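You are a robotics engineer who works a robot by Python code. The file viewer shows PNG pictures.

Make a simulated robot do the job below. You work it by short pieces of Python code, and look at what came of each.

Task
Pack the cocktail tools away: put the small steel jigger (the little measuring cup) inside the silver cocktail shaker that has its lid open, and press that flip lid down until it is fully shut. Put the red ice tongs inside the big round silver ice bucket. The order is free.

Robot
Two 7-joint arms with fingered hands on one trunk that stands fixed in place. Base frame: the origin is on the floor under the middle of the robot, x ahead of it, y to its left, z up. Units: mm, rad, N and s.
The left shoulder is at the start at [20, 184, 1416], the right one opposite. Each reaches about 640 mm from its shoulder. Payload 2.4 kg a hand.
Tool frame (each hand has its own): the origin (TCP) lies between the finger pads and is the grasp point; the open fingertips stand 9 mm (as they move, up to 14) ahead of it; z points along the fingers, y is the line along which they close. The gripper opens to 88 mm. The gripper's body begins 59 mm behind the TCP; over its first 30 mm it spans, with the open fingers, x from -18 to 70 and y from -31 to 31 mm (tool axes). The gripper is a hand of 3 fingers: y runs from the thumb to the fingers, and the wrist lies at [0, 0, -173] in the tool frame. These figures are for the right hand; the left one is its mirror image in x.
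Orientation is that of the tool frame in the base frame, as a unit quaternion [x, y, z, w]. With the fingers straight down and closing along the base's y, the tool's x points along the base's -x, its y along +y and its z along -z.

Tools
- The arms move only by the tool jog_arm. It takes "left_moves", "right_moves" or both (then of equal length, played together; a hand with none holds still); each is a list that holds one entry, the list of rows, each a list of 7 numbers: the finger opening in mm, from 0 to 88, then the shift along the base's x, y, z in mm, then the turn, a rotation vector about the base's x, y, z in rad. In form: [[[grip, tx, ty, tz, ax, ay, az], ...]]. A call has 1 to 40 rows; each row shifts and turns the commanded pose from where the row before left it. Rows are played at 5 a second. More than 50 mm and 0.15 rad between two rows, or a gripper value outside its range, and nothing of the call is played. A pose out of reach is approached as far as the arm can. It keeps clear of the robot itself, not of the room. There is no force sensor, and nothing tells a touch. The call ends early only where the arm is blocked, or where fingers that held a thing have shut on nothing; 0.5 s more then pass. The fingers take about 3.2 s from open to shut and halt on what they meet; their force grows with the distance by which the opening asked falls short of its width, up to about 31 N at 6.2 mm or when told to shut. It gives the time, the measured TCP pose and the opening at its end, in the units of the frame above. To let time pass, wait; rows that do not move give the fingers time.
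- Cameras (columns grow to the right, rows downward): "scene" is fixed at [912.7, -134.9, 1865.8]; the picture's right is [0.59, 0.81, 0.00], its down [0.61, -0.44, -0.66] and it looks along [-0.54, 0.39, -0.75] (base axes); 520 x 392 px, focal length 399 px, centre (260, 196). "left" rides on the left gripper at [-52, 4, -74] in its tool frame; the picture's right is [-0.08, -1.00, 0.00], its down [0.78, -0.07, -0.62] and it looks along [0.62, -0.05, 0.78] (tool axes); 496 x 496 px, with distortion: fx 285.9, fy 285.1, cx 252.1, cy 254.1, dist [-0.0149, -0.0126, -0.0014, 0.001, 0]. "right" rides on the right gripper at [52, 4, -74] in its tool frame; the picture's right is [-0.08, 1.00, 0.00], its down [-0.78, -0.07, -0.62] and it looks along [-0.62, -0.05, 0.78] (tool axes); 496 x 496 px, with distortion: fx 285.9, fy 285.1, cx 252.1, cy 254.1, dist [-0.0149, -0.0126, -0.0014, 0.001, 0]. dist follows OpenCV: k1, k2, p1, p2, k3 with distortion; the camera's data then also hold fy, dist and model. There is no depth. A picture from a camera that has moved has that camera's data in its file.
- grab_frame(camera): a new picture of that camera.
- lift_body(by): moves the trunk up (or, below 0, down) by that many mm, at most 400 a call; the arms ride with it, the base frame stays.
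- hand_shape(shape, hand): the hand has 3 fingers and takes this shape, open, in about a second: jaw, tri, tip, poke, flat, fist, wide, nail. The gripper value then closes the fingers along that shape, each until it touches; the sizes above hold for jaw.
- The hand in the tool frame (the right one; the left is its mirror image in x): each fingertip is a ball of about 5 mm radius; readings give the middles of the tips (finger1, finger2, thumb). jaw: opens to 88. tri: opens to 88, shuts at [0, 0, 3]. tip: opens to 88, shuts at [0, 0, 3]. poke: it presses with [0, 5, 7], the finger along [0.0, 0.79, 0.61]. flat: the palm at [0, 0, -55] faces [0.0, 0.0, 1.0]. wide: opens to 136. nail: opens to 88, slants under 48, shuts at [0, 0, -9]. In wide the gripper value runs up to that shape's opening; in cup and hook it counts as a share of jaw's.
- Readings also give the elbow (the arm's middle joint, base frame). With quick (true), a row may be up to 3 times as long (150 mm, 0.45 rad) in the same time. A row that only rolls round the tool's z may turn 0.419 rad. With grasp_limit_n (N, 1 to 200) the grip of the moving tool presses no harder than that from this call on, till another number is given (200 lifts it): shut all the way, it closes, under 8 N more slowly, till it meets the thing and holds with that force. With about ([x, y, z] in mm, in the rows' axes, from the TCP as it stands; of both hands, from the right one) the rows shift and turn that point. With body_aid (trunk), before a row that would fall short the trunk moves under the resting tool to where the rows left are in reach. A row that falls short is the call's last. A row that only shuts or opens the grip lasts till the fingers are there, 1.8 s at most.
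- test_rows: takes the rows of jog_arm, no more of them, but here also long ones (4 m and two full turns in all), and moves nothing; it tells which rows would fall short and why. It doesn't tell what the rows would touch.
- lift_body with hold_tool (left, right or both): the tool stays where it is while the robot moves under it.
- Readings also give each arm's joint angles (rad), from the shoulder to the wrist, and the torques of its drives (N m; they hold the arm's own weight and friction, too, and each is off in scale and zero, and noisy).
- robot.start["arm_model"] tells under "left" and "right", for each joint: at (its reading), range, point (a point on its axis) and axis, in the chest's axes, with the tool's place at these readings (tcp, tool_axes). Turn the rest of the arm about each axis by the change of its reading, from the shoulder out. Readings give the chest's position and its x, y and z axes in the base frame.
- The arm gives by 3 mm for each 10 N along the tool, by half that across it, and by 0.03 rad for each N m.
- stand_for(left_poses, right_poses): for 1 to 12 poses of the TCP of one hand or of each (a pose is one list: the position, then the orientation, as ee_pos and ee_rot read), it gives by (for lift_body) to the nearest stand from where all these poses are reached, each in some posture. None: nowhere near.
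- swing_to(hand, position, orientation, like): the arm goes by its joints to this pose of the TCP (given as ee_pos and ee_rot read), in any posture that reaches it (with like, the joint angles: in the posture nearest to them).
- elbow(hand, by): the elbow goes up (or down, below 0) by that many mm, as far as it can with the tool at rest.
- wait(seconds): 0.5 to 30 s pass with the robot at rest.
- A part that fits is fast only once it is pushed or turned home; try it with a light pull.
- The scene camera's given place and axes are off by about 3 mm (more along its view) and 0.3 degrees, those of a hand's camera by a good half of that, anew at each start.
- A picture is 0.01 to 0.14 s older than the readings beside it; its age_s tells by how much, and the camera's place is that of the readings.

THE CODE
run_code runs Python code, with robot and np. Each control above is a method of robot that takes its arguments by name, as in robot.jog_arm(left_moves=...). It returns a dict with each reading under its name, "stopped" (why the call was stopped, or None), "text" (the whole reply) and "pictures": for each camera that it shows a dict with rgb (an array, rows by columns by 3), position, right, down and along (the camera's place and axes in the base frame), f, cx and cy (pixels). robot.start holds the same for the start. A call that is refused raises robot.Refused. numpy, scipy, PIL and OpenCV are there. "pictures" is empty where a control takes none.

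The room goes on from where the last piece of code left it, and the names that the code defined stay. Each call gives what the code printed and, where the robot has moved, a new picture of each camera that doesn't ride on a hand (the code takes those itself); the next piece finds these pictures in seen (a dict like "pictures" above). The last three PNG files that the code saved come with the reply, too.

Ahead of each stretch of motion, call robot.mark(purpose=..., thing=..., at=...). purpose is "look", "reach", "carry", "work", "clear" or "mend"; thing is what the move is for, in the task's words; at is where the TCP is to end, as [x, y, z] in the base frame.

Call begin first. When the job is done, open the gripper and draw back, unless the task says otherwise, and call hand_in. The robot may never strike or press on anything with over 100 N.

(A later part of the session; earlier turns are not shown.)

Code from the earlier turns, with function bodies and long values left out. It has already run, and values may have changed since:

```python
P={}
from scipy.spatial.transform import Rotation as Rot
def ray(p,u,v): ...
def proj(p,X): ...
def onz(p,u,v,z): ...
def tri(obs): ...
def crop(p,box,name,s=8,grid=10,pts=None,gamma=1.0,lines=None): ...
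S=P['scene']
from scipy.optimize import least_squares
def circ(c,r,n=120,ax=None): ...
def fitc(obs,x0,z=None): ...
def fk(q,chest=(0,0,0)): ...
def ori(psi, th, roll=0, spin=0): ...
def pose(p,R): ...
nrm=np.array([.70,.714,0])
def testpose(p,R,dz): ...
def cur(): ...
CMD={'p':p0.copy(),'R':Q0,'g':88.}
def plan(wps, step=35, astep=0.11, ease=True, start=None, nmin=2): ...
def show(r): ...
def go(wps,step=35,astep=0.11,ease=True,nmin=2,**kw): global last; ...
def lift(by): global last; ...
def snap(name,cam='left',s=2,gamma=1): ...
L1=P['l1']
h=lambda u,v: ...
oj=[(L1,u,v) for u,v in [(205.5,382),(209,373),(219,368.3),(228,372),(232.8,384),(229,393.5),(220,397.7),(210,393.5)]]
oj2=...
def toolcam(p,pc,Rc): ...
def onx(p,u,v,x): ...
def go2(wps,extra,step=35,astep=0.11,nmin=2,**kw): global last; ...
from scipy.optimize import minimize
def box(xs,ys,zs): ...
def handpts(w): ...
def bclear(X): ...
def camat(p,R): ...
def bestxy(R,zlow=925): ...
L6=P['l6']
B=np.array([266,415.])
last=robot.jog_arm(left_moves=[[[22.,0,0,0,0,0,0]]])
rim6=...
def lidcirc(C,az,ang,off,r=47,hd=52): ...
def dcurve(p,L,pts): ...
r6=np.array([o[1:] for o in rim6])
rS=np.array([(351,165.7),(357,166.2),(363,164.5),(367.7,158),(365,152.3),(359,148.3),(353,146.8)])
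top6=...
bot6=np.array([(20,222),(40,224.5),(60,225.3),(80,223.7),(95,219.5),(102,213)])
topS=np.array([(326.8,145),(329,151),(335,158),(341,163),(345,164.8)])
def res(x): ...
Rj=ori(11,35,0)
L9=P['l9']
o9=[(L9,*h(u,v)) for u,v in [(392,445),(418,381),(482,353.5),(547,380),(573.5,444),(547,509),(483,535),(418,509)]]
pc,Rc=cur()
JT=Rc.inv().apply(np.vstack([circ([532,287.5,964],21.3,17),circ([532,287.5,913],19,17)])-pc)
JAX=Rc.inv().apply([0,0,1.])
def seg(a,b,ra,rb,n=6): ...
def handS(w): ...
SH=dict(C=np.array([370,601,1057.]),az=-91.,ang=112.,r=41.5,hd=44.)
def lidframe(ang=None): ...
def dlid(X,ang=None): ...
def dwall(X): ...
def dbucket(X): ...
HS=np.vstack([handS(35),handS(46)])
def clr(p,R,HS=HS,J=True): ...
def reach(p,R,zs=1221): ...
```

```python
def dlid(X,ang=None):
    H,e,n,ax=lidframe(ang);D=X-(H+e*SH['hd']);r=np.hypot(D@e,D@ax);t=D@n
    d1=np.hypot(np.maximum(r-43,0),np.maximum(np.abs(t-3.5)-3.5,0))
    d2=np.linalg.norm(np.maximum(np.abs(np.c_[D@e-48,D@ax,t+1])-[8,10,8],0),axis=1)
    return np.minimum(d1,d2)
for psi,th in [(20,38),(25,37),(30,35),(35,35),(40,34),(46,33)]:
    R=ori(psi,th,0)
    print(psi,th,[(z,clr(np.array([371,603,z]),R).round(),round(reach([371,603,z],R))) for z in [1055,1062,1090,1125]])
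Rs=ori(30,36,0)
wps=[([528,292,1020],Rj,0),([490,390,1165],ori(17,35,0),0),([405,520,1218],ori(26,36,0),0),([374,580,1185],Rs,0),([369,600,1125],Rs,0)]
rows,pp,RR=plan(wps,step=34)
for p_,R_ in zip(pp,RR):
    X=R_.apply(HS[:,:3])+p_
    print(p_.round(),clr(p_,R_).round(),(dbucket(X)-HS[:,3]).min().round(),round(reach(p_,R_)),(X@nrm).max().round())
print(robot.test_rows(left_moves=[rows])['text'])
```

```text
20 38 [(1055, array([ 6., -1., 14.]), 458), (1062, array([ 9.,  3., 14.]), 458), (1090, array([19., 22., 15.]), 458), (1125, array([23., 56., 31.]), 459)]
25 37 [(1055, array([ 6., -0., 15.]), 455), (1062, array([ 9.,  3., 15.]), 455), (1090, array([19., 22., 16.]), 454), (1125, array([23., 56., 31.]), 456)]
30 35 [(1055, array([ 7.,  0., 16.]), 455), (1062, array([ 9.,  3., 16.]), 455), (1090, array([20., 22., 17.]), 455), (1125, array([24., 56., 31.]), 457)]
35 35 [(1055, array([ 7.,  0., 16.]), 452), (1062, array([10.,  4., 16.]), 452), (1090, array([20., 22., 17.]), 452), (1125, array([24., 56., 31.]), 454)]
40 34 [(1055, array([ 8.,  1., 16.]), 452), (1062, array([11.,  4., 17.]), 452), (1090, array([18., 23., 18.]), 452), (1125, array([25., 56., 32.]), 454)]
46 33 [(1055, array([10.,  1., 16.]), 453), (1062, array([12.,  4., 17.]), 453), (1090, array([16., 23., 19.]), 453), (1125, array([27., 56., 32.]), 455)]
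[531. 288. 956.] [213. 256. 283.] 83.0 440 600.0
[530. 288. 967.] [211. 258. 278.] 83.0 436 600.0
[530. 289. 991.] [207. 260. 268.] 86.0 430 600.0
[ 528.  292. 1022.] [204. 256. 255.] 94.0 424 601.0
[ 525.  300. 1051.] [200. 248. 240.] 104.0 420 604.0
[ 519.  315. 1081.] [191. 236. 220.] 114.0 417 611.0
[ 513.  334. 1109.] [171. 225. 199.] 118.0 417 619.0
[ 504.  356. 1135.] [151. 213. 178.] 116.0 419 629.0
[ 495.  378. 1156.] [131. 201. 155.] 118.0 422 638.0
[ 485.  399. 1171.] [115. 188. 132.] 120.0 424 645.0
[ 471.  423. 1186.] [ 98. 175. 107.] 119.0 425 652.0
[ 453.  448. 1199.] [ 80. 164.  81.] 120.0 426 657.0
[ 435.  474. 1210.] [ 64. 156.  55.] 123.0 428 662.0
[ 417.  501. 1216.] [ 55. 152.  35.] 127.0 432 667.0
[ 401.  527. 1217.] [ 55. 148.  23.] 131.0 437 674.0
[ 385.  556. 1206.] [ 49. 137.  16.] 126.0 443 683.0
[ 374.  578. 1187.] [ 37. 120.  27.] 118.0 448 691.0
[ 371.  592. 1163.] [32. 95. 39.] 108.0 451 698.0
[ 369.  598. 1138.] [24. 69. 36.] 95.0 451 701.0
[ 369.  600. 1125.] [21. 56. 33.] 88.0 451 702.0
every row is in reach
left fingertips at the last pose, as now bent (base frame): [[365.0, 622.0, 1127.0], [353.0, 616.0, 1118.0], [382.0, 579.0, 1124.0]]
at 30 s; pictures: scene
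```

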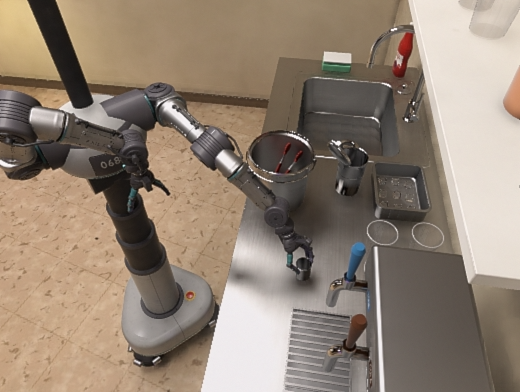

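```python
Rs=ori(33,35,0)
wps=[([528,292,1020],Rj,0),([485,388,1168],ori(17,35,0),0),([400,525,1227],ori(28,35,0),0),([372,584,1194],Rs,0),([369,601,1128],Rs,0)]
rows,pp,RR=plan(wps,step=33)
print(min(clr(p_,R_).min() for p_,R_ in zip(pp,RR)),max(reach(p_,R_) for p_,R_ in zip(pp,RR)))
robot.mark(purpose='carry',thing='small steel jigger',at=[372,603,1062])
go(wps,step=33)
p=snap('l11',gamma=0.8);s=robot.grab_frame(camera='scene')['pictures']['scene'];P['s11']=s
crop(s,(285,65,395,205),'c.png',s=8,gamma=0.8)
```

```text
23.413954782827204 454.4768964843815
19 rows
stopped None t 33.9 pos [369.4, 602.6, 1128.7] w 34.8 elbow [173.1, 356.4, 1294.9] chest [1.2, -0.5, 1219.3]
 q [2.136, 0.721, -0.819, 0.691, 0.778, -0.829, 0.885] 
 tq [5.25, -3.47, -0.3, -2.38, -0.01, 0.04, 0.02] 
 tips [[-7.6, 21.7, 3.1], [8.4, 22.5, 3.8], [-0.2, -24.5, 1.9]]
 err vs cmd [0.4 1.6 0.7] [ 0.22 -0.14  0.06]
at 34 s; pictures: scene, l11.png, c.png
```

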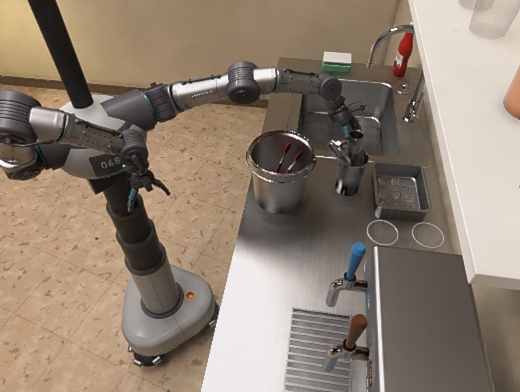

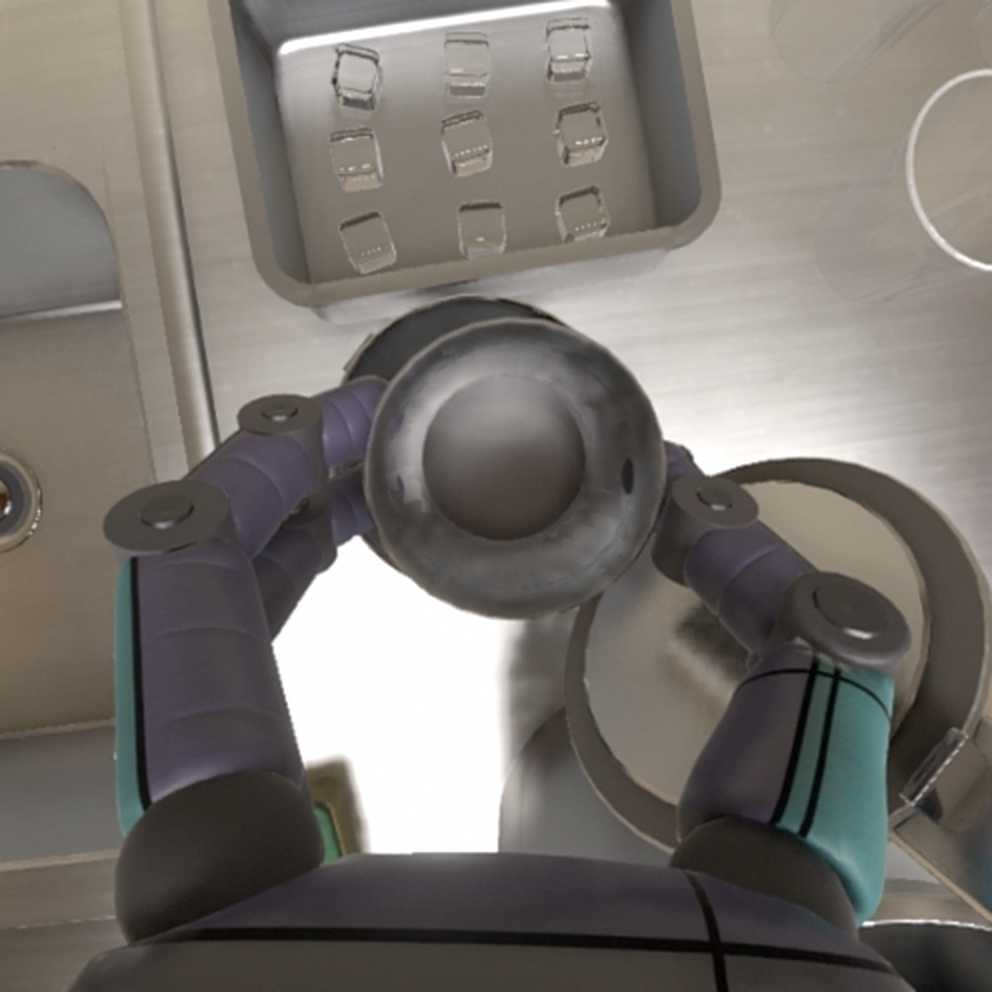

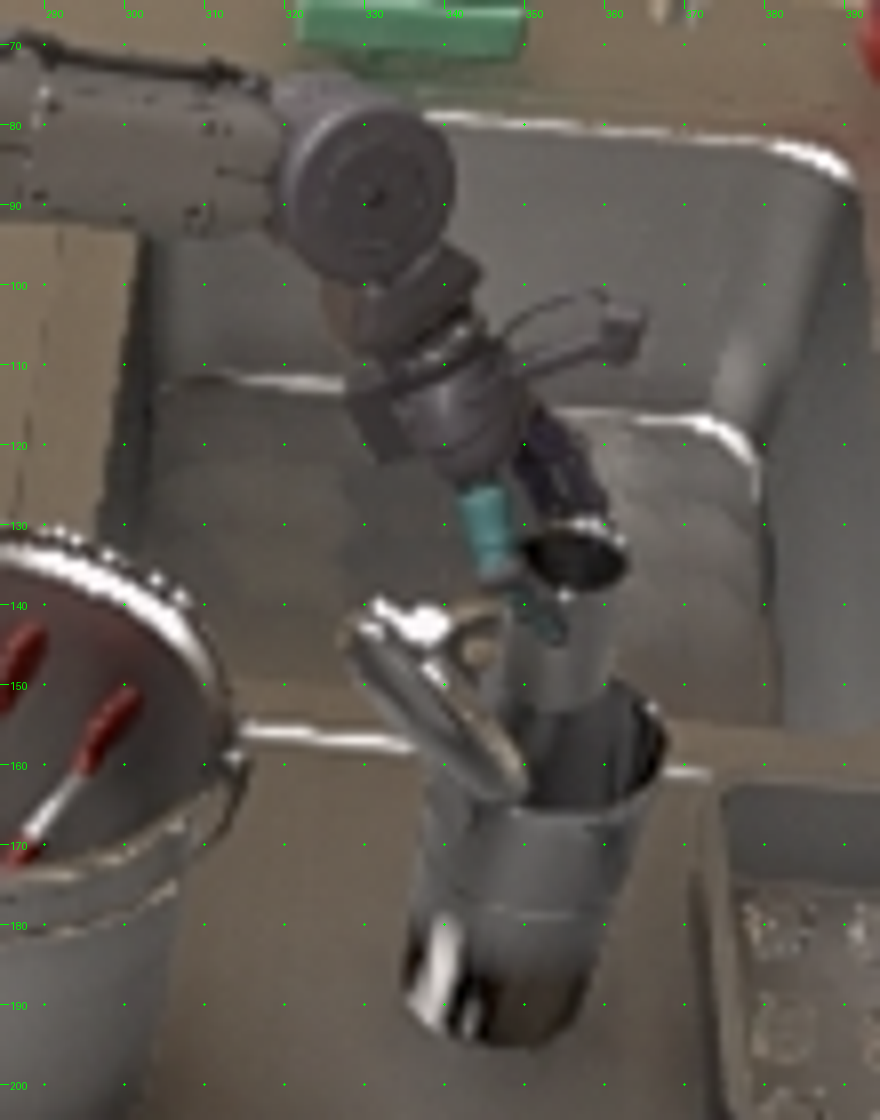

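```python
L11=P['l11'];S11=P['s11'];pc,Rc=cur()
hh=lambda L:np.array([h(*q) for q in L])
r11=hh([(343,382),(362,350),(395,320),(435,302),(480,296),(525,302),(565,324),(365,544),(385,564),(400,573)])
b11=hh([(720,473),(790,458),(860,467),(930,505),(975,570),(990,640),(980,715),(586,603),(572,635),(565,690),(580,760),(620,815),(670,850)])
def res(x):
    C=x[:3];r,az,ang,hd,t,rl=x[3:9];o=x[9:11];ol=x[11:13];t0=x[13]
    return np.r_[dcurve(L6,circ(C,r),r6+ol),dcurve(L11,circ(C,r),r11+ol),dcurve(L11,lidcirc(C,az,ang,t0,rl,hd),b11+ol),1.5*dcurve(S,circ(C,r),rS+o),.5*dcurve(L6,lidcirc(C,az,ang,t,rl,hd),top6+ol),dcurve(L6,lidcirc(C,az,ang,t0,rl,hd),bot6+ol),dcurve(S,lidcirc(C,az,ang,t,rl,hd),topS+o),o*1.5,(ol-1.5)*1.5,t0*.7]
s=least_squares(res,[370,601,1057,42,-92,110,44,7,42,0,0,1,1,0]);x=s.x;print(x,np.abs(s.fun).max());XS=x
C=x[:3];Ls=[circ(C,x[3]),lidcirc(C,x[4],x[5],x[13],x[8],x[6]),lidcirc(C,x[4],x[5],x[7],x[8],x[6])]
SH.update(C=C.copy(),az=x[4],ang=x[5],r=x[3]-.5,hd=x[6])
H,e,n,ax=lidframe()
def onplane(p,u,v,X0,n):
    o,d=ray(p,u,v);return o+d*((X0-o)@n)/(d@n)
for q in [(890,832),(985,715),(990,922),(905,795),(955,733)]:
    X=onplane(L11,*(np.array(h(*q))+x[11:13]),H,n);print(q,X,(X-H)@e,(X-H)@ax)
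crop(L11,(130,120,496,496),'a.png',s=3,grid=0,gamma=0.8,lines=[proj(L11,l)-x[11:13] for l in Ls])
X=Rc.apply(handS(35)[:,:3])+pc
crop(S11,(285,65,395,205),'c.png',s=8,gamma=0.7,pts=proj(S11,X),lines=[proj(S11,l) for l in Ls]+[proj(S11,Rc.apply([[35,0,-85],[35,0,-115],[18,0,-115]])+pc)])
```

```text
[ 373.24  607.41 1054.68   42.68  -91.03  114.29   49.86    0.83   43.99
    2.4    -0.26   -0.66    1.92   -5.78] 4.0485896989366275
(890, 832) [ 360.95  520.26 1137.76] 91.15050391600526 -10.713835104387822
(985, 715) [ 384.09  519.78 1137.91] 91.31700038224893 12.428397328112132
(990, 922) [ 360.17  513.95 1151.78] 106.53148423112141 -11.376940815737111
(905, 795) [ 366.9   520.78 1136.38] 89.63661859873041 -4.77366513557771
(955, 733) [ 379.3   520.53 1136.43] 89.6947101478565 7.62894927545388
at 34 s; pictures: a.png, c.png
```

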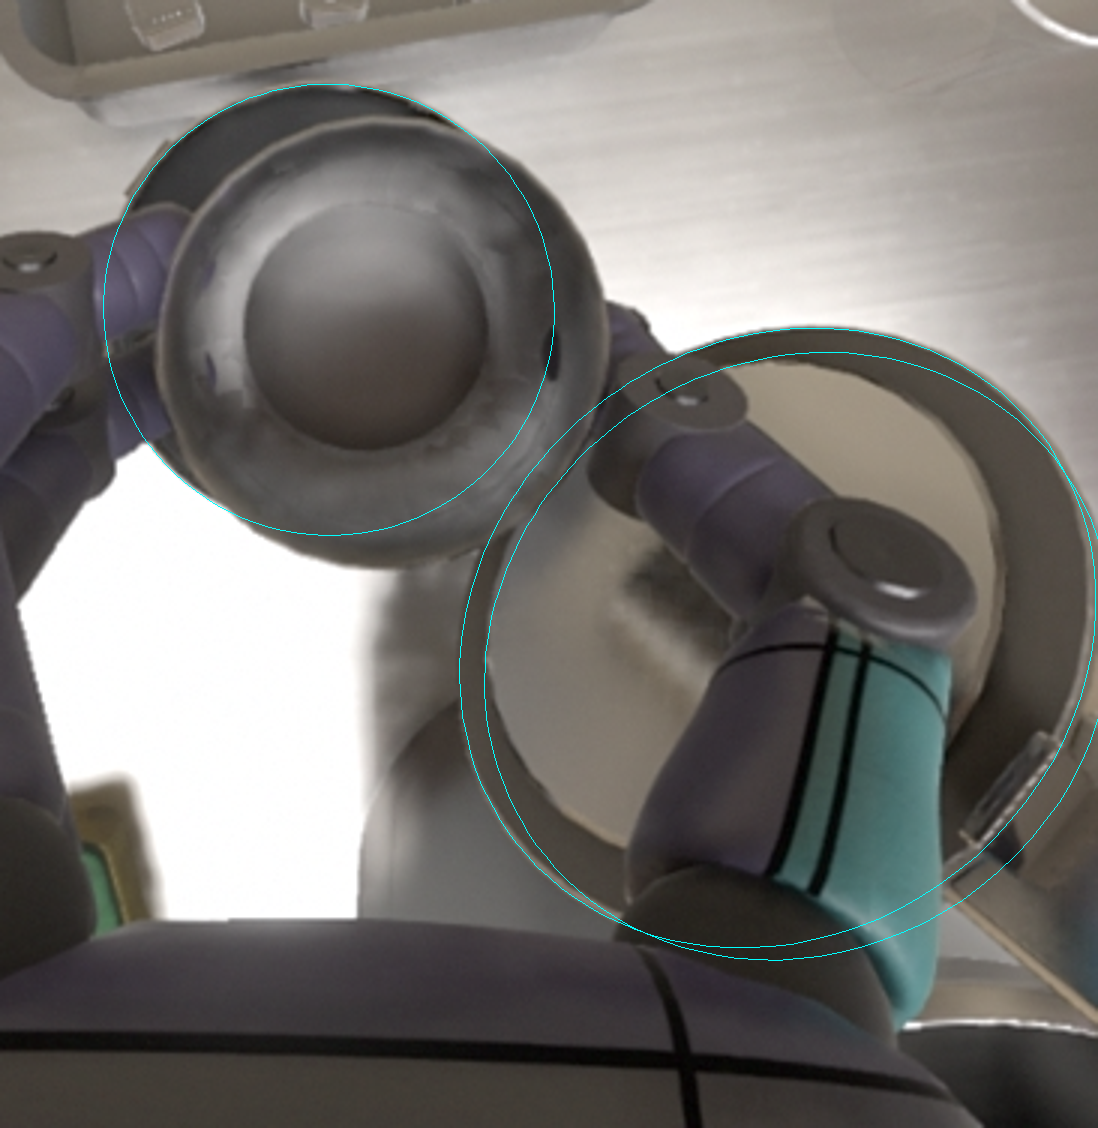

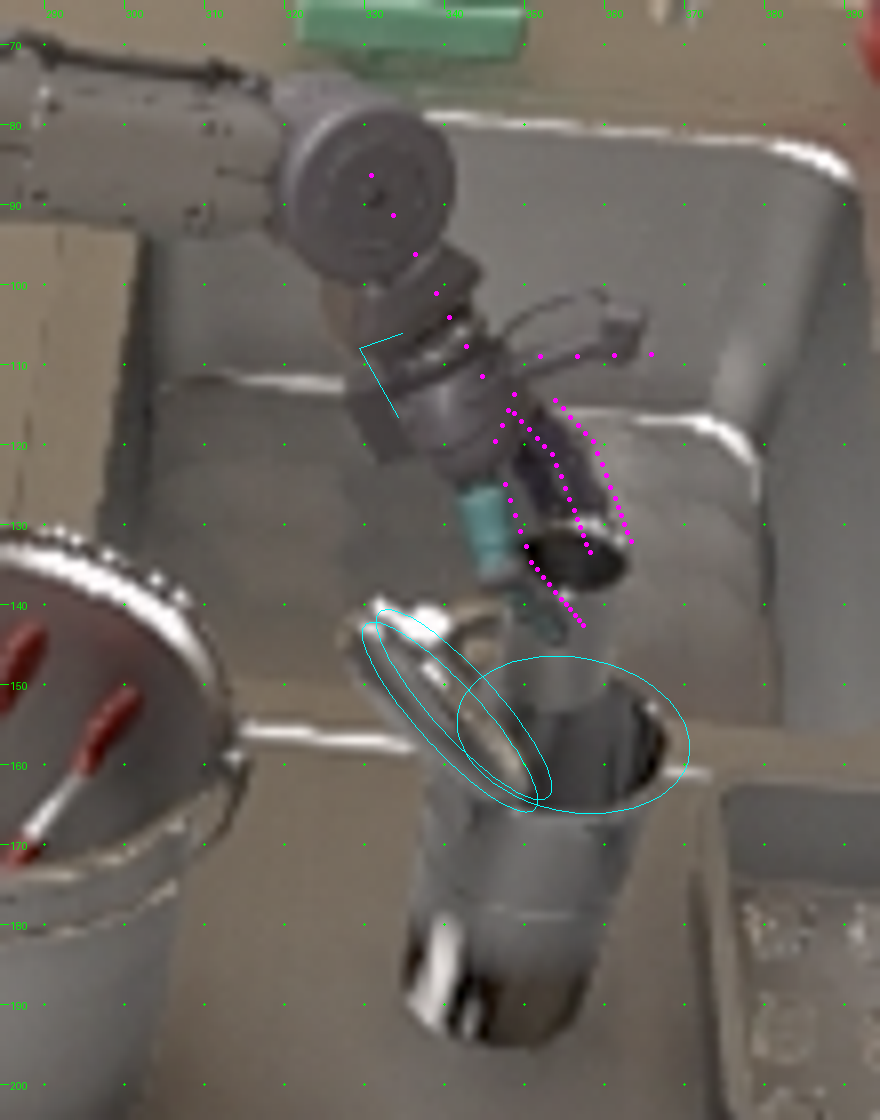

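```python
_handS=handS
def handS(w):
    bx=np.c_[box([20,33],[-12,0,12],[-74,-86,-98]),np.full(18,5.)]
    return np.vstack([_handS(w),bx])
HS=np.vstack([handS(35),handS(46)])
def dlid(X,ang=None):
    H,e,n,ax=lidframe(ang);D=X-(H+e*SH['hd']);r=np.hypot(D@e,D@ax);t=D@n
    d1=np.hypot(np.maximum(r-44,0),np.maximum(np.abs(t+1.5)-4.5,0))
    d2=np.linalg.norm(np.maximum(np.abs(np.c_[D@e-53,D@ax,t+2])-[11,12,4],0),axis=1)
    return np.minimum(d1,d2)
for psi,th in [(25,39),(29,38),(33,37),(33,36),(40,35),(46,35)]:
    R=ori(psi,th,0)
    print(psi,th,[(z,clr(np.array([374,609,z]),R,HS).round(),round(reach([374,609,z],R))) for z in [1055,1060,1065,1090]])
print(clr(pc,Rc,HS))
X=Rc.apply(handS(35)[:,:3])+pc
crop(S11,(305,85,385,175),'c.png',s=11,gamma=0.6,pts=proj(S11,X)-[2.8,0])
```

```text
25 39 [(1055, array([ 6.,  1., 14.]), 458), (1060, array([ 8.,  4., 15.]), 458), (1065, array([10.,  6., 15.]), 457), (1090, array([21., 25., 16.]), 457)]
29 38 [(1055, array([ 6.,  2., 15.]), 456), (1060, array([ 9.,  4., 15.]), 456), (1065, array([11.,  6., 15.]), 456), (1090, array([21., 25., 16.]), 455)]
33 37 [(1055, array([ 7.,  2., 16.]), 456), (1060, array([ 9.,  4., 16.]), 455), (1065, array([11.,  6., 16.]), 455), (1090, array([21., 25., 17.]), 455)]
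33 36 [(1055, array([ 7.,  2., 16.]), 458), (1060, array([ 9.,  4., 17.]), 457), (1065, array([11.,  6., 17.]), 457), (1090, array([22., 25., 18.]), 457)]
40 35 [(1055, array([ 3.,  2., 17.]), 456), (1060, array([ 5.,  5., 17.]), 456), (1065, array([ 7.,  7., 17.]), 456), (1090, array([18., 25., 18.]), 456)]
46 35 [(1055, array([-1.,  2., 17.]), 455), (1060, array([ 1.,  5., 17.]), 455), (1065, array([ 3.,  7., 17.]), 454), (1090, array([14., 25., 18.]), 454)]
[32.   62.48 31.55]
at 34 s; pictures: c.png
```

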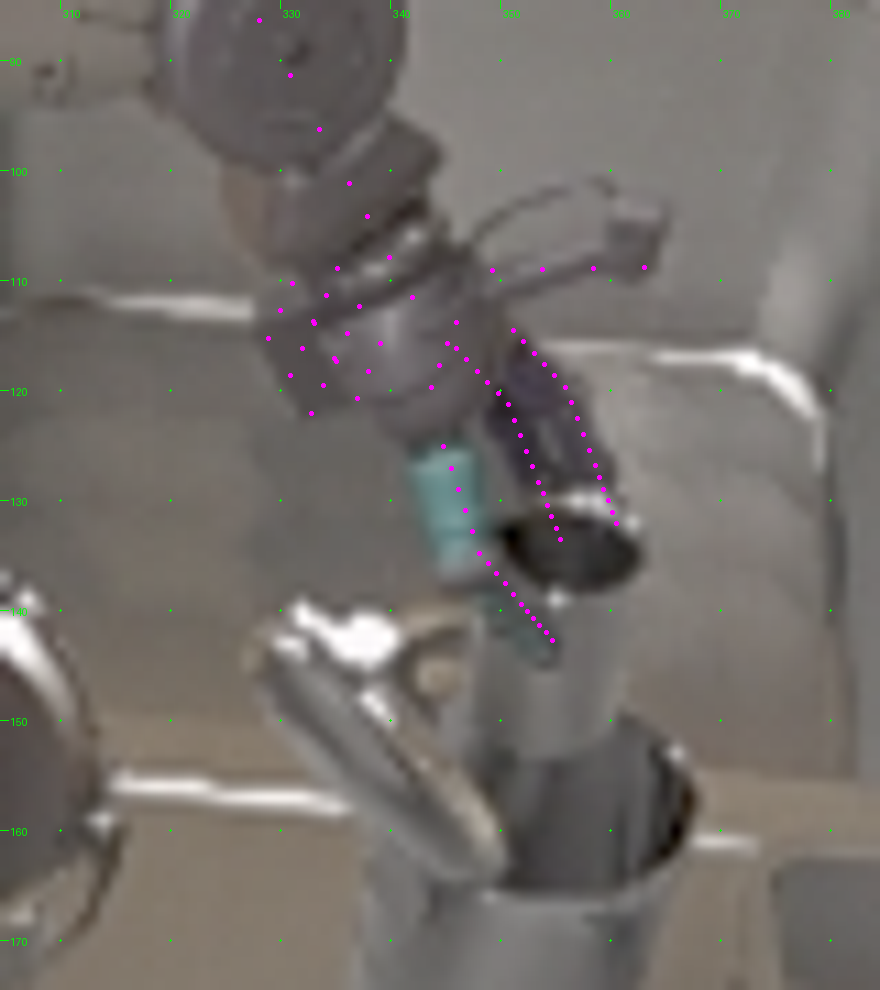

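```python
Rs=ori(31,37.5,0)
ok=go([([373,608,1100],Rs,0),([374,609,1059],Rs,0)],step=18)
p=snap('l12',gamma=0.8)
if ok:
    robot.mark(purpose='clear',thing='small steel jigger',at=[374,609,1059])
    last=robot.jog_arm(left_moves=[[[46.,0,0,0,0,0,0]]]);CMD['g']=46.;show(last)
p=snap('l13',gamma=0.7);s=robot.grab_frame(camera='scene')['pictures']['scene'];P['s13']=s
crop(s,(285,65,395,205),'c.png',s=8,gamma=0.8)
```

```text
6 rows
stopped None t 35.5 pos [374.4, 609.2, 1057.5] w 34.8 elbow [171.0, 373.0, 1244.9] chest [1.2, -0.4, 1219.3]
 q [1.883, 0.829, -0.597, 0.581, 0.852, -0.71, 0.773] 
 tq [5.6, -2.04, 0.03, -2.3, 0.1, 0.05, 0.01] 
 tips [[-7.6, 21.7, 3.1], [8.4, 22.5, 3.8], [-0.2, -24.5, 1.9]]
 err vs cmd [ 0.4  0.2 -1.5] [-0.17  0.39  0.23]
stopped None t 36.7 pos [374.0, 608.0, 1059.7] w 46.5 elbow [170.3, 370.9, 1249.4] chest [1.2, -0.5, 1219.3]
 q [1.895, 0.826, -0.6, 0.597, 0.852, -0.705, 0.768] 
 tq [5.45, -2.42, -0.19, -2.01, 0.02, 0.07, -0.02] 
 tips [[-8.8, 28.0, 4.1], [8.3, 27.9, 3.3], [-0.3, -29.2, 2.5]]
 err vs cmd [ 0.  -1.   0.7] [-0.17  0.39  0.23]
at 37 s; pictures: scene, l12.png, l13.png, c.png
```

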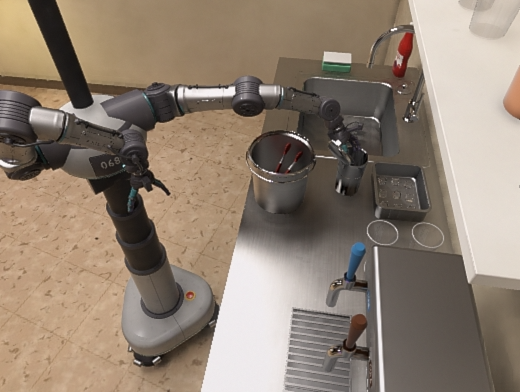

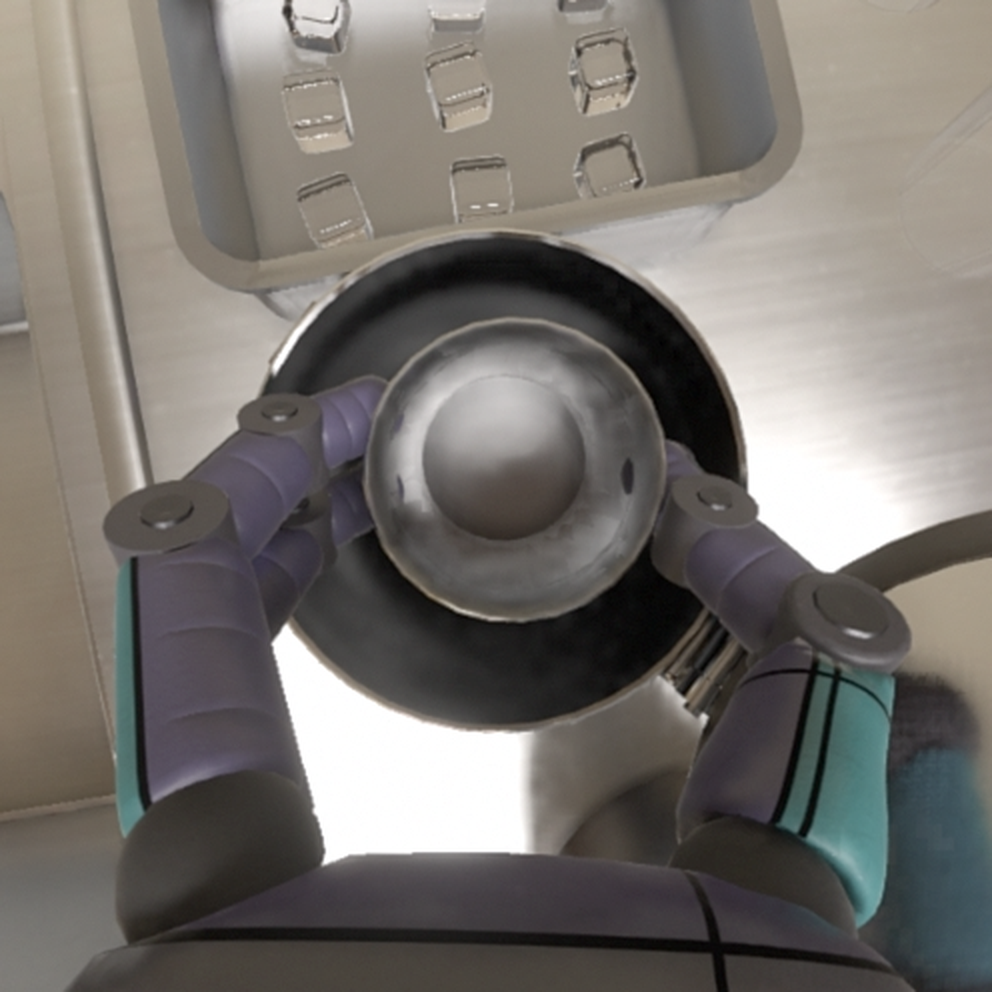

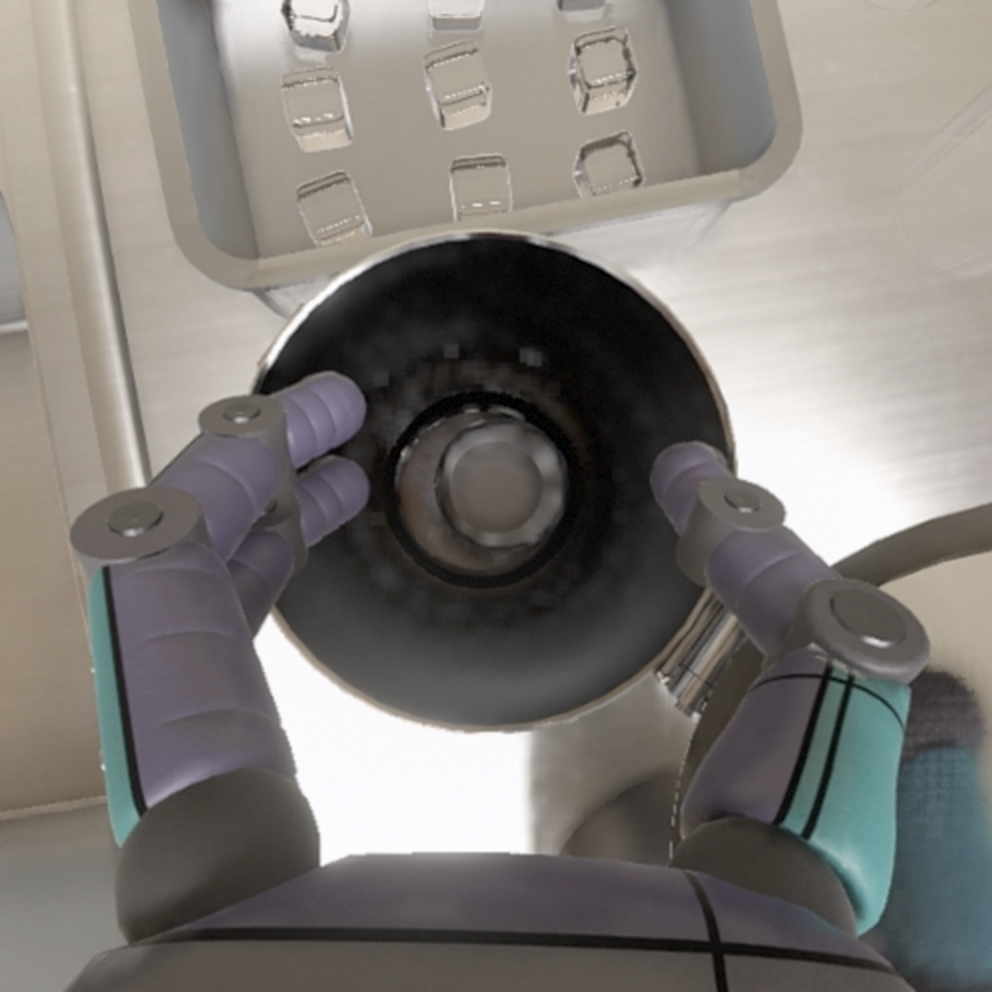

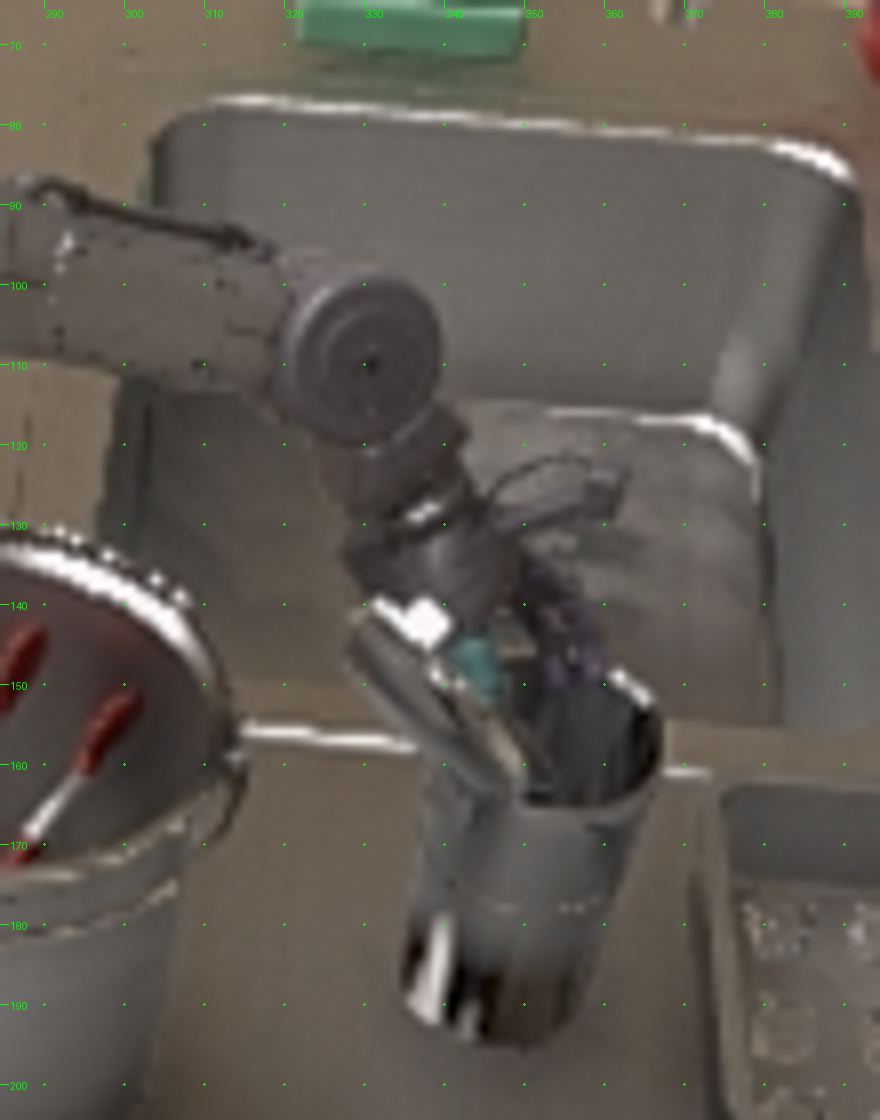

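```python
L12=P['l12'];L13=P['l13']
o12=[(L12,*h(u,v)) for u,v in [(262,392),(320,296),(400,246),(490,229),(580,243),(660,290),(722,370),(746,460),(660,678),(590,714),(500,731),(410,719),(340,682),(290,628)]]
o13=[(L13,*h(u,v)) for u,v in [(252,392),(320,290),(400,243),(490,229),(580,246),(660,298),(715,375),(736,460),(650,678),(590,711),(500,732),(410,722),(340,689),(272,617)]]
o11=[(L11,*q) for q in r11]
print(fitc(o12+o11,[373,607,42,1055]));print(fitc(o12+o11+rim6,[373,607,42,1055])[0])
for z in [1052,1055,1058]: print(z,fitc(o12,[373,607,42],z)[0],fitc(o13,[373,607,42],z)[0],fitc(o11,[373,607,42],z)[0])
for z in [1050,1055]:
  print('hinge',[onz(L13,*h(*q),z) for q in [(688,708),(737,630)]],[onz(L12,*h(*q),z) for q in [(696,710),(740,650)]])
print('catch',[onz(L13,*h(*q),1050) for q in [(258,365),(303,303)]],[onz(L11,*h(*q),1050) for q in [(343,368),(371,334)]])
crop(L13,(290,240,496,440),'a.png',s=5,gamma=0.7)
crop(L12,(290,240,496,440),'b.png',s=5,gamma=0.7)
```

```text
(array([ 373.94,  608.76,   42.44, 1054.06]), array([-0.2,  0.6,  0.3, -0.1, -0.1, -0.3, -0.3, -0.5,  0.5, -0.3, -0.4,
        0.2,  0.5,  0.3, -0.7, -0.4, -0.2, -0.1,  0.1,  0.8,  0.6, -0.2,
        0.1, -0.1]))
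[ 374.35  608.31   43.79 1050.12]
1052 [373.8  608.94  43.37] [373.37 609.83  43.6 ] [374.43 607.95  43.35]
1055 [373.68 609.01  42.04] [373.28 609.87  42.27] [374.3  607.88  42.57]
1058 [373.56 609.09  40.7 ] [373.19 609.91  40.94] [374.18 607.81  41.79]
hinge [array([ 360.75,  557.38, 1050.  ]), array([ 377.46,  558.26, 1050.  ])] [array([ 360.68,  556.71, 1050.  ]), array([ 374.11,  556.39, 1050.  ])]
hinge [array([ 361.24,  560.07, 1055.  ]), array([ 377.1,  560.9, 1055. ])] [array([ 361.15,  559.44, 1055.  ]), array([ 373.89,  559.14, 1055.  ])]
catch [array([ 367.13,  654.36, 1050.  ]), array([ 380.31,  654.22, 1050.  ])] [array([ 369.18,  653.19, 1050.  ]), array([ 381.81,  652.56, 1050.  ])]
at 37 s; pictures: a.png, b.png
```

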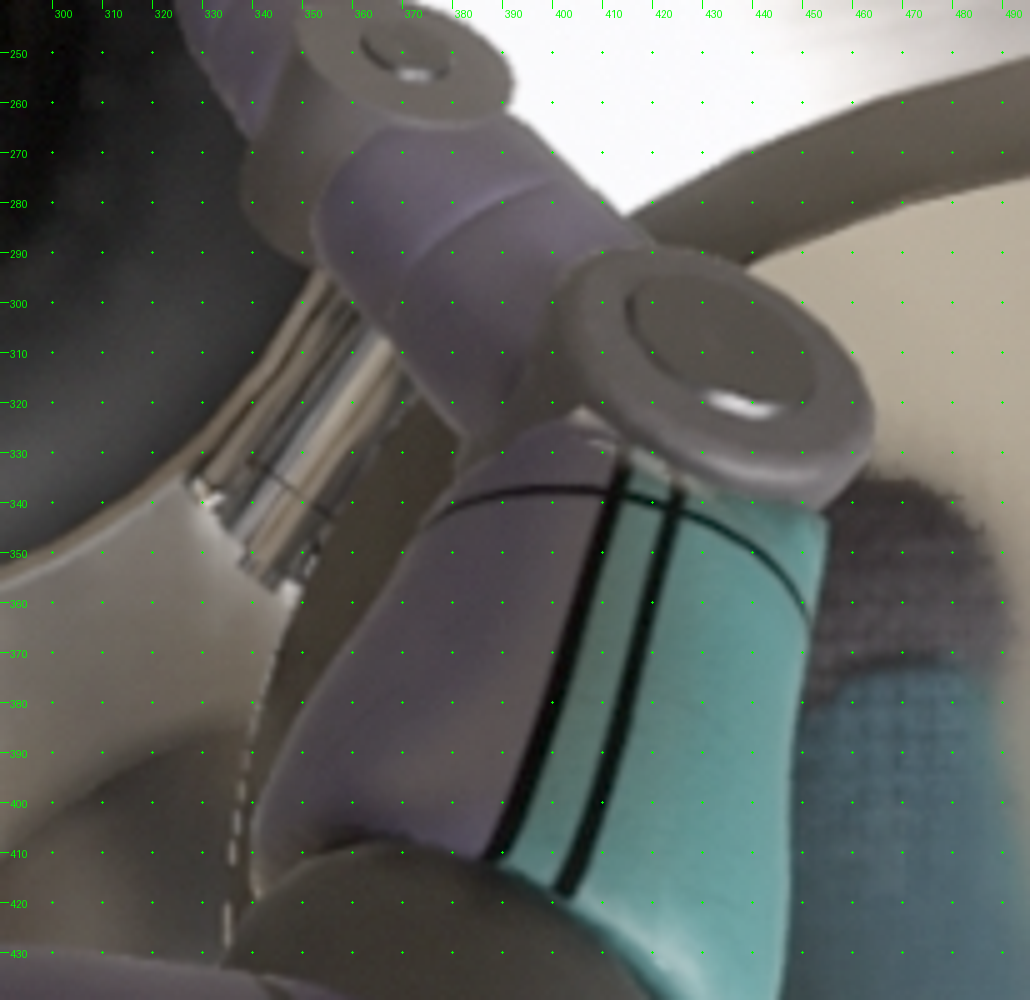

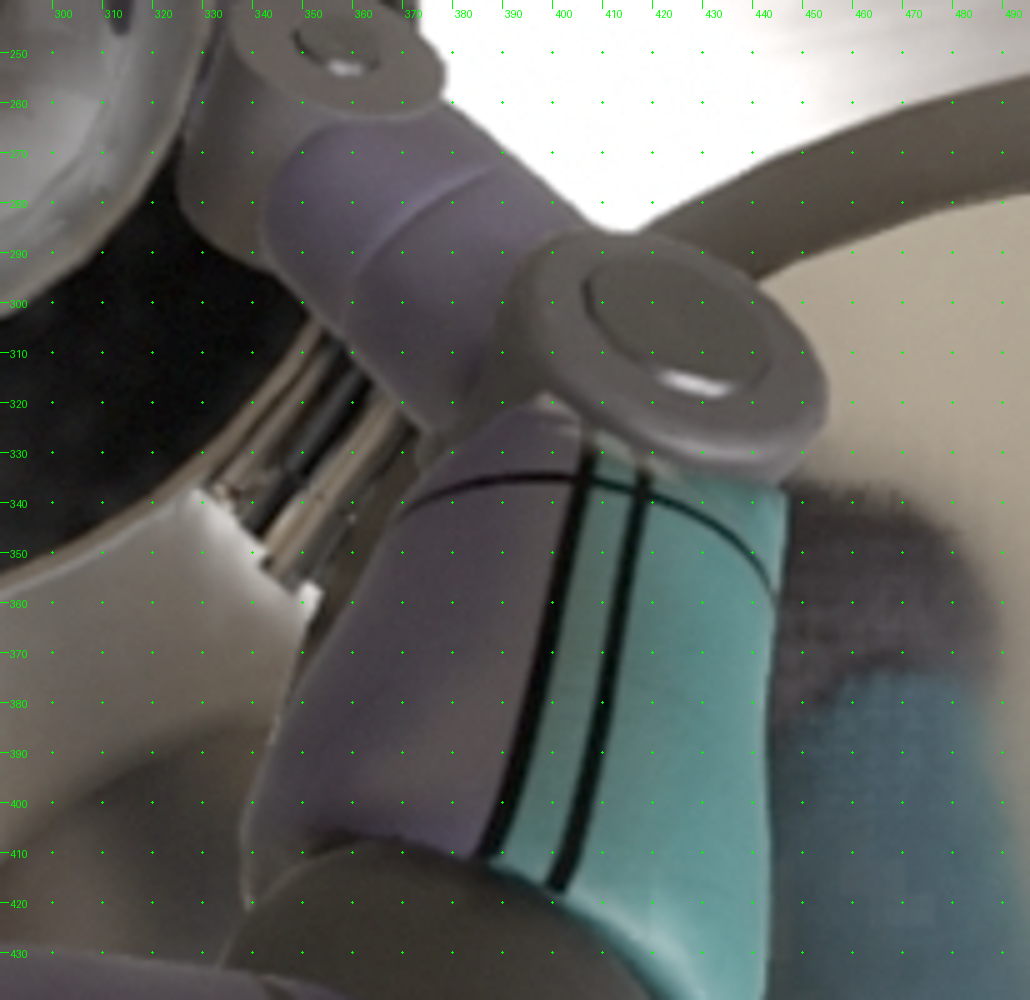

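```python
SH.update(C=np.array([373.2,609.2,1054.5]),az=-91.,ang=114.,r=42,hd=49.5)
H0=handS(0);TIPS=np.array([[8,5.3,3.3],[-8,5.3,3.3],[0,-5.5,3.3]])
def arcpose(ang,ee,R,gap=0,axo=0,top=3):
    H,e,n,ax=lidframe(ang);T=R.apply(TIPS);w=np.exp(-(T@n)/1.5);w/=w.sum();c=w@T
    p=H+e*ee+ax*axo-c;p=p+n*(top+5.3+gap-((T+p-H)@n).min());return p
body=H0[H0[:,2]<-8]
for psi,th in [(45,42),(45,50),(50,50),(55,55),(60,55),(60,60)]:
    R=ori(psi,th,0);p=arcpose(114,80,R);X=R.apply(body[:,:3])+p
    print(psi,th,p,(dlid(X)-body[:,3]).min().round(1),(dlid(X)-body[:,3])[body[:,2]<-25].min().round(1),(dbucket(X)-body[:,3]).min().round())
Ra=ori(56,54,0);Re=ori(48,41,0)
pa=arcpose(114,81,Ra,gap=12)
wps=[([366,604,1100],Rs,40),([335,570,1165],ori(40,42,0),22),([335,505,1160],ori(52,51,0),4),(pa,Ra,0)]
rows,pp,RR=plan(wps,step=26)
for p_,R_,g in zip(pp,RR,[46]+[r[0] for r in rows]):
    hs=handS(min(46,g+8));X=R_.apply(hs[:,:3])+p_
    print(p_.round(),round(g),clr(p_,R_,hs,False).round(),(dbucket(X)-hs[:,3]).min().round(),round(reach(p_,R_)))
print(robot.test_rows(left_moves=[rows])['text'])
def arcR(ang): 
    f=np.clip(ang/114,0,1);return ori(48+8*f,41+13*f,0)
for ang in [114,100,85,70,55,40,25,10,0]:
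    R=arcR(ang);p=arcpose(ang,np.interp(ang,[0,50,114],[70,72,81]),R);X=R.apply(body[:,:3])+p
    print(ang,p,(dlid(X,ang)-body[:,3]).min().round(1),round(reach(p,R)))
```

```text
45 42 [ 369.62  510.08 1121.31] -4.0 5.3 33.0
45 50 [ 369.96  510.42 1120.2 ] -2.4 5.4 30.0
50 50 [ 370.77  510.31 1120.2 ] -1.2 6.5 29.0
55 55 [ 371.79  510.58 1119.55] 0.7 8.1 26.0
60 55 [ 372.58  510.63 1119.55] 1.6 9.6 25.0
60 60 [ 372.79  511.   1118.93] 2.5 10.2 22.0
[ 374.  609. 1059.] 46 [ 6.  5. 99.] 46.0 456
[ 373.  609. 1068.] 45 [ 9.  8. 99.] 49.0 454
[ 370.  607. 1085.] 42 [15. 21. 99.] 55.0 450
[ 363.  602. 1108.] 38 [20. 41. 99.] 63.0 444
[ 352.  594. 1134.] 33 [24. 66. 99.] 75.0 429
[ 340.  583. 1156.] 27 [28. 89. 99.] 88.0 411
[ 335.  570. 1165.] 22 [26. 99. 99.] 86.0 391
[ 335.  544. 1164.] 15 [ 11. 101.  99.] 71.0 362
[ 335.  515. 1162.] 9 [  8. 109.  99.] 54.0 331
[ 336.  504. 1158.] 3 [ 13. 112.  99.] 46.0 319
[ 348.  501. 1143.] 2 [10. 99. 99.] 33.0 322
[ 364.  499. 1125.] 1 [ 6. 84. 99.] 23.0 332
[ 372.  499. 1116.] 0 [10. 77. 99.] 18.0 338
every row is in reach
left fingertips at the last pose, as now bent (base frame): [[352.0, 521.0, 1120.0], [347.0, 513.0, 1107.0], [397.0, 484.0, 1114.0]]
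114 [ 371.9   510.11 1120.59] 0.7 345
100 [ 372.    528.63 1126.58] 2.4 359
85 [ 372.15  548.87 1127.87] 4.1 375
70 [ 372.63  568.48 1124.76] 5.6 392
55 [ 375.11  588.84 1120.52] 6.9 412
40 [ 378.36  607.17 1113.88] 8.0 431
25 [ 379.37  619.6  1099.87] 8.7 445
10 [ 379.68  626.89 1082.71] 9.0 455
0 [ 379.73  629.1  1070.54] 8.9 459
at 37 s; pictures: scene
```

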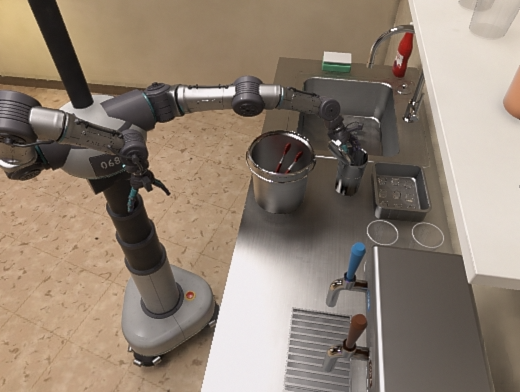

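```python
def arcR(ang): 
    f=np.clip(ang/114,0,1);return ori(50+9*f,43+12*f,0)
Ra=arcR(114);pa=arcpose(114,82,Ra,gap=10)
wps=[([366,604,1100],Rs,38),([329,570,1168],ori(40,42,0),20),([324,502,1168],ori(52,51,0),0),([352,487,1136],Ra,0),(pa,Ra,0)]
rows,pp,RR=plan(wps,step=24)
for p_,R_,g in zip(pp,RR,[46]+[r[0] for r in rows]):
    hs=handS(min(46,g+8));X=R_.apply(hs[:,:3])+p_
    print(p_.round(),round(g),clr(p_,R_,hs,False).round()[:2],(dbucket(X)-hs[:,3]).min().round())
robot.mark(purpose='reach',thing='flip lid of the cocktail shaker',at=[float(v) for v in pa])
go(wps,step=24,grasp_limit_n=200)
p=snap('l14',gamma=0.8);s=robot.grab_frame(camera='scene')['pictures']['scene'];P['s14']=s
crop(s,(265,65,395,205),'c.png',s=8,gamma=0.8)
```

```text
[ 374.  609. 1059.] 46 [6. 5.] 46.0
[ 373.  609. 1067.] 45 [9. 8.] 49.0
[ 370.  607. 1084.] 41 [14. 19.] 55.0
[ 365.  603. 1104.] 37 [19. 38.] 61.0
[ 355.  597. 1127.] 32 [24. 60.] 72.0
[ 342.  588. 1150.] 28 [29. 82.] 85.0
[ 332.  578. 1165.] 23 [33. 99.] 89.0
[ 328.  564. 1168.] 17 [ 29. 103.] 83.0
[ 326.  539. 1168.] 11 [ 19. 109.] 68.0
[ 324.  513. 1168.] 4 [ 21. 118.] 57.0
[ 325.  499. 1166.] 0 [ 26. 124.] 53.0
[ 340.  490. 1149.] 0 [ 21. 113.] 36.0
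[ 356.  488. 1132.] 0 [16. 99.] 22.0
[ 367.  495. 1122.] 0 [11. 85.] 20.0
[ 372.  501. 1117.] 0 [ 8. 78.] 19.0
14 rows
stopped None t 40.0 pos [371.5, 500.4, 1116.2] w 0.1 elbow [150.9, 323.0, 1370.3] chest [1.1, -0.5, 1219.8]
 q [2.548, 0.562, -0.344, 1.723, 0.983, 0.576, 0.717] 
 tq [5.67, -3.94, 0.87, -1.35, -0.24, 0.08, 0.01] 
 tips [[-8.5, -4.0, -0.2], [8.3, -3.1, 0.6], [-0.1, 6.7, -1.7]]
 err vs cmd [-0.75 -0.26 -1.11] [ 0.1  -0.07  0.02]
at 41 s; pictures: scene, l14.png, c.png
```

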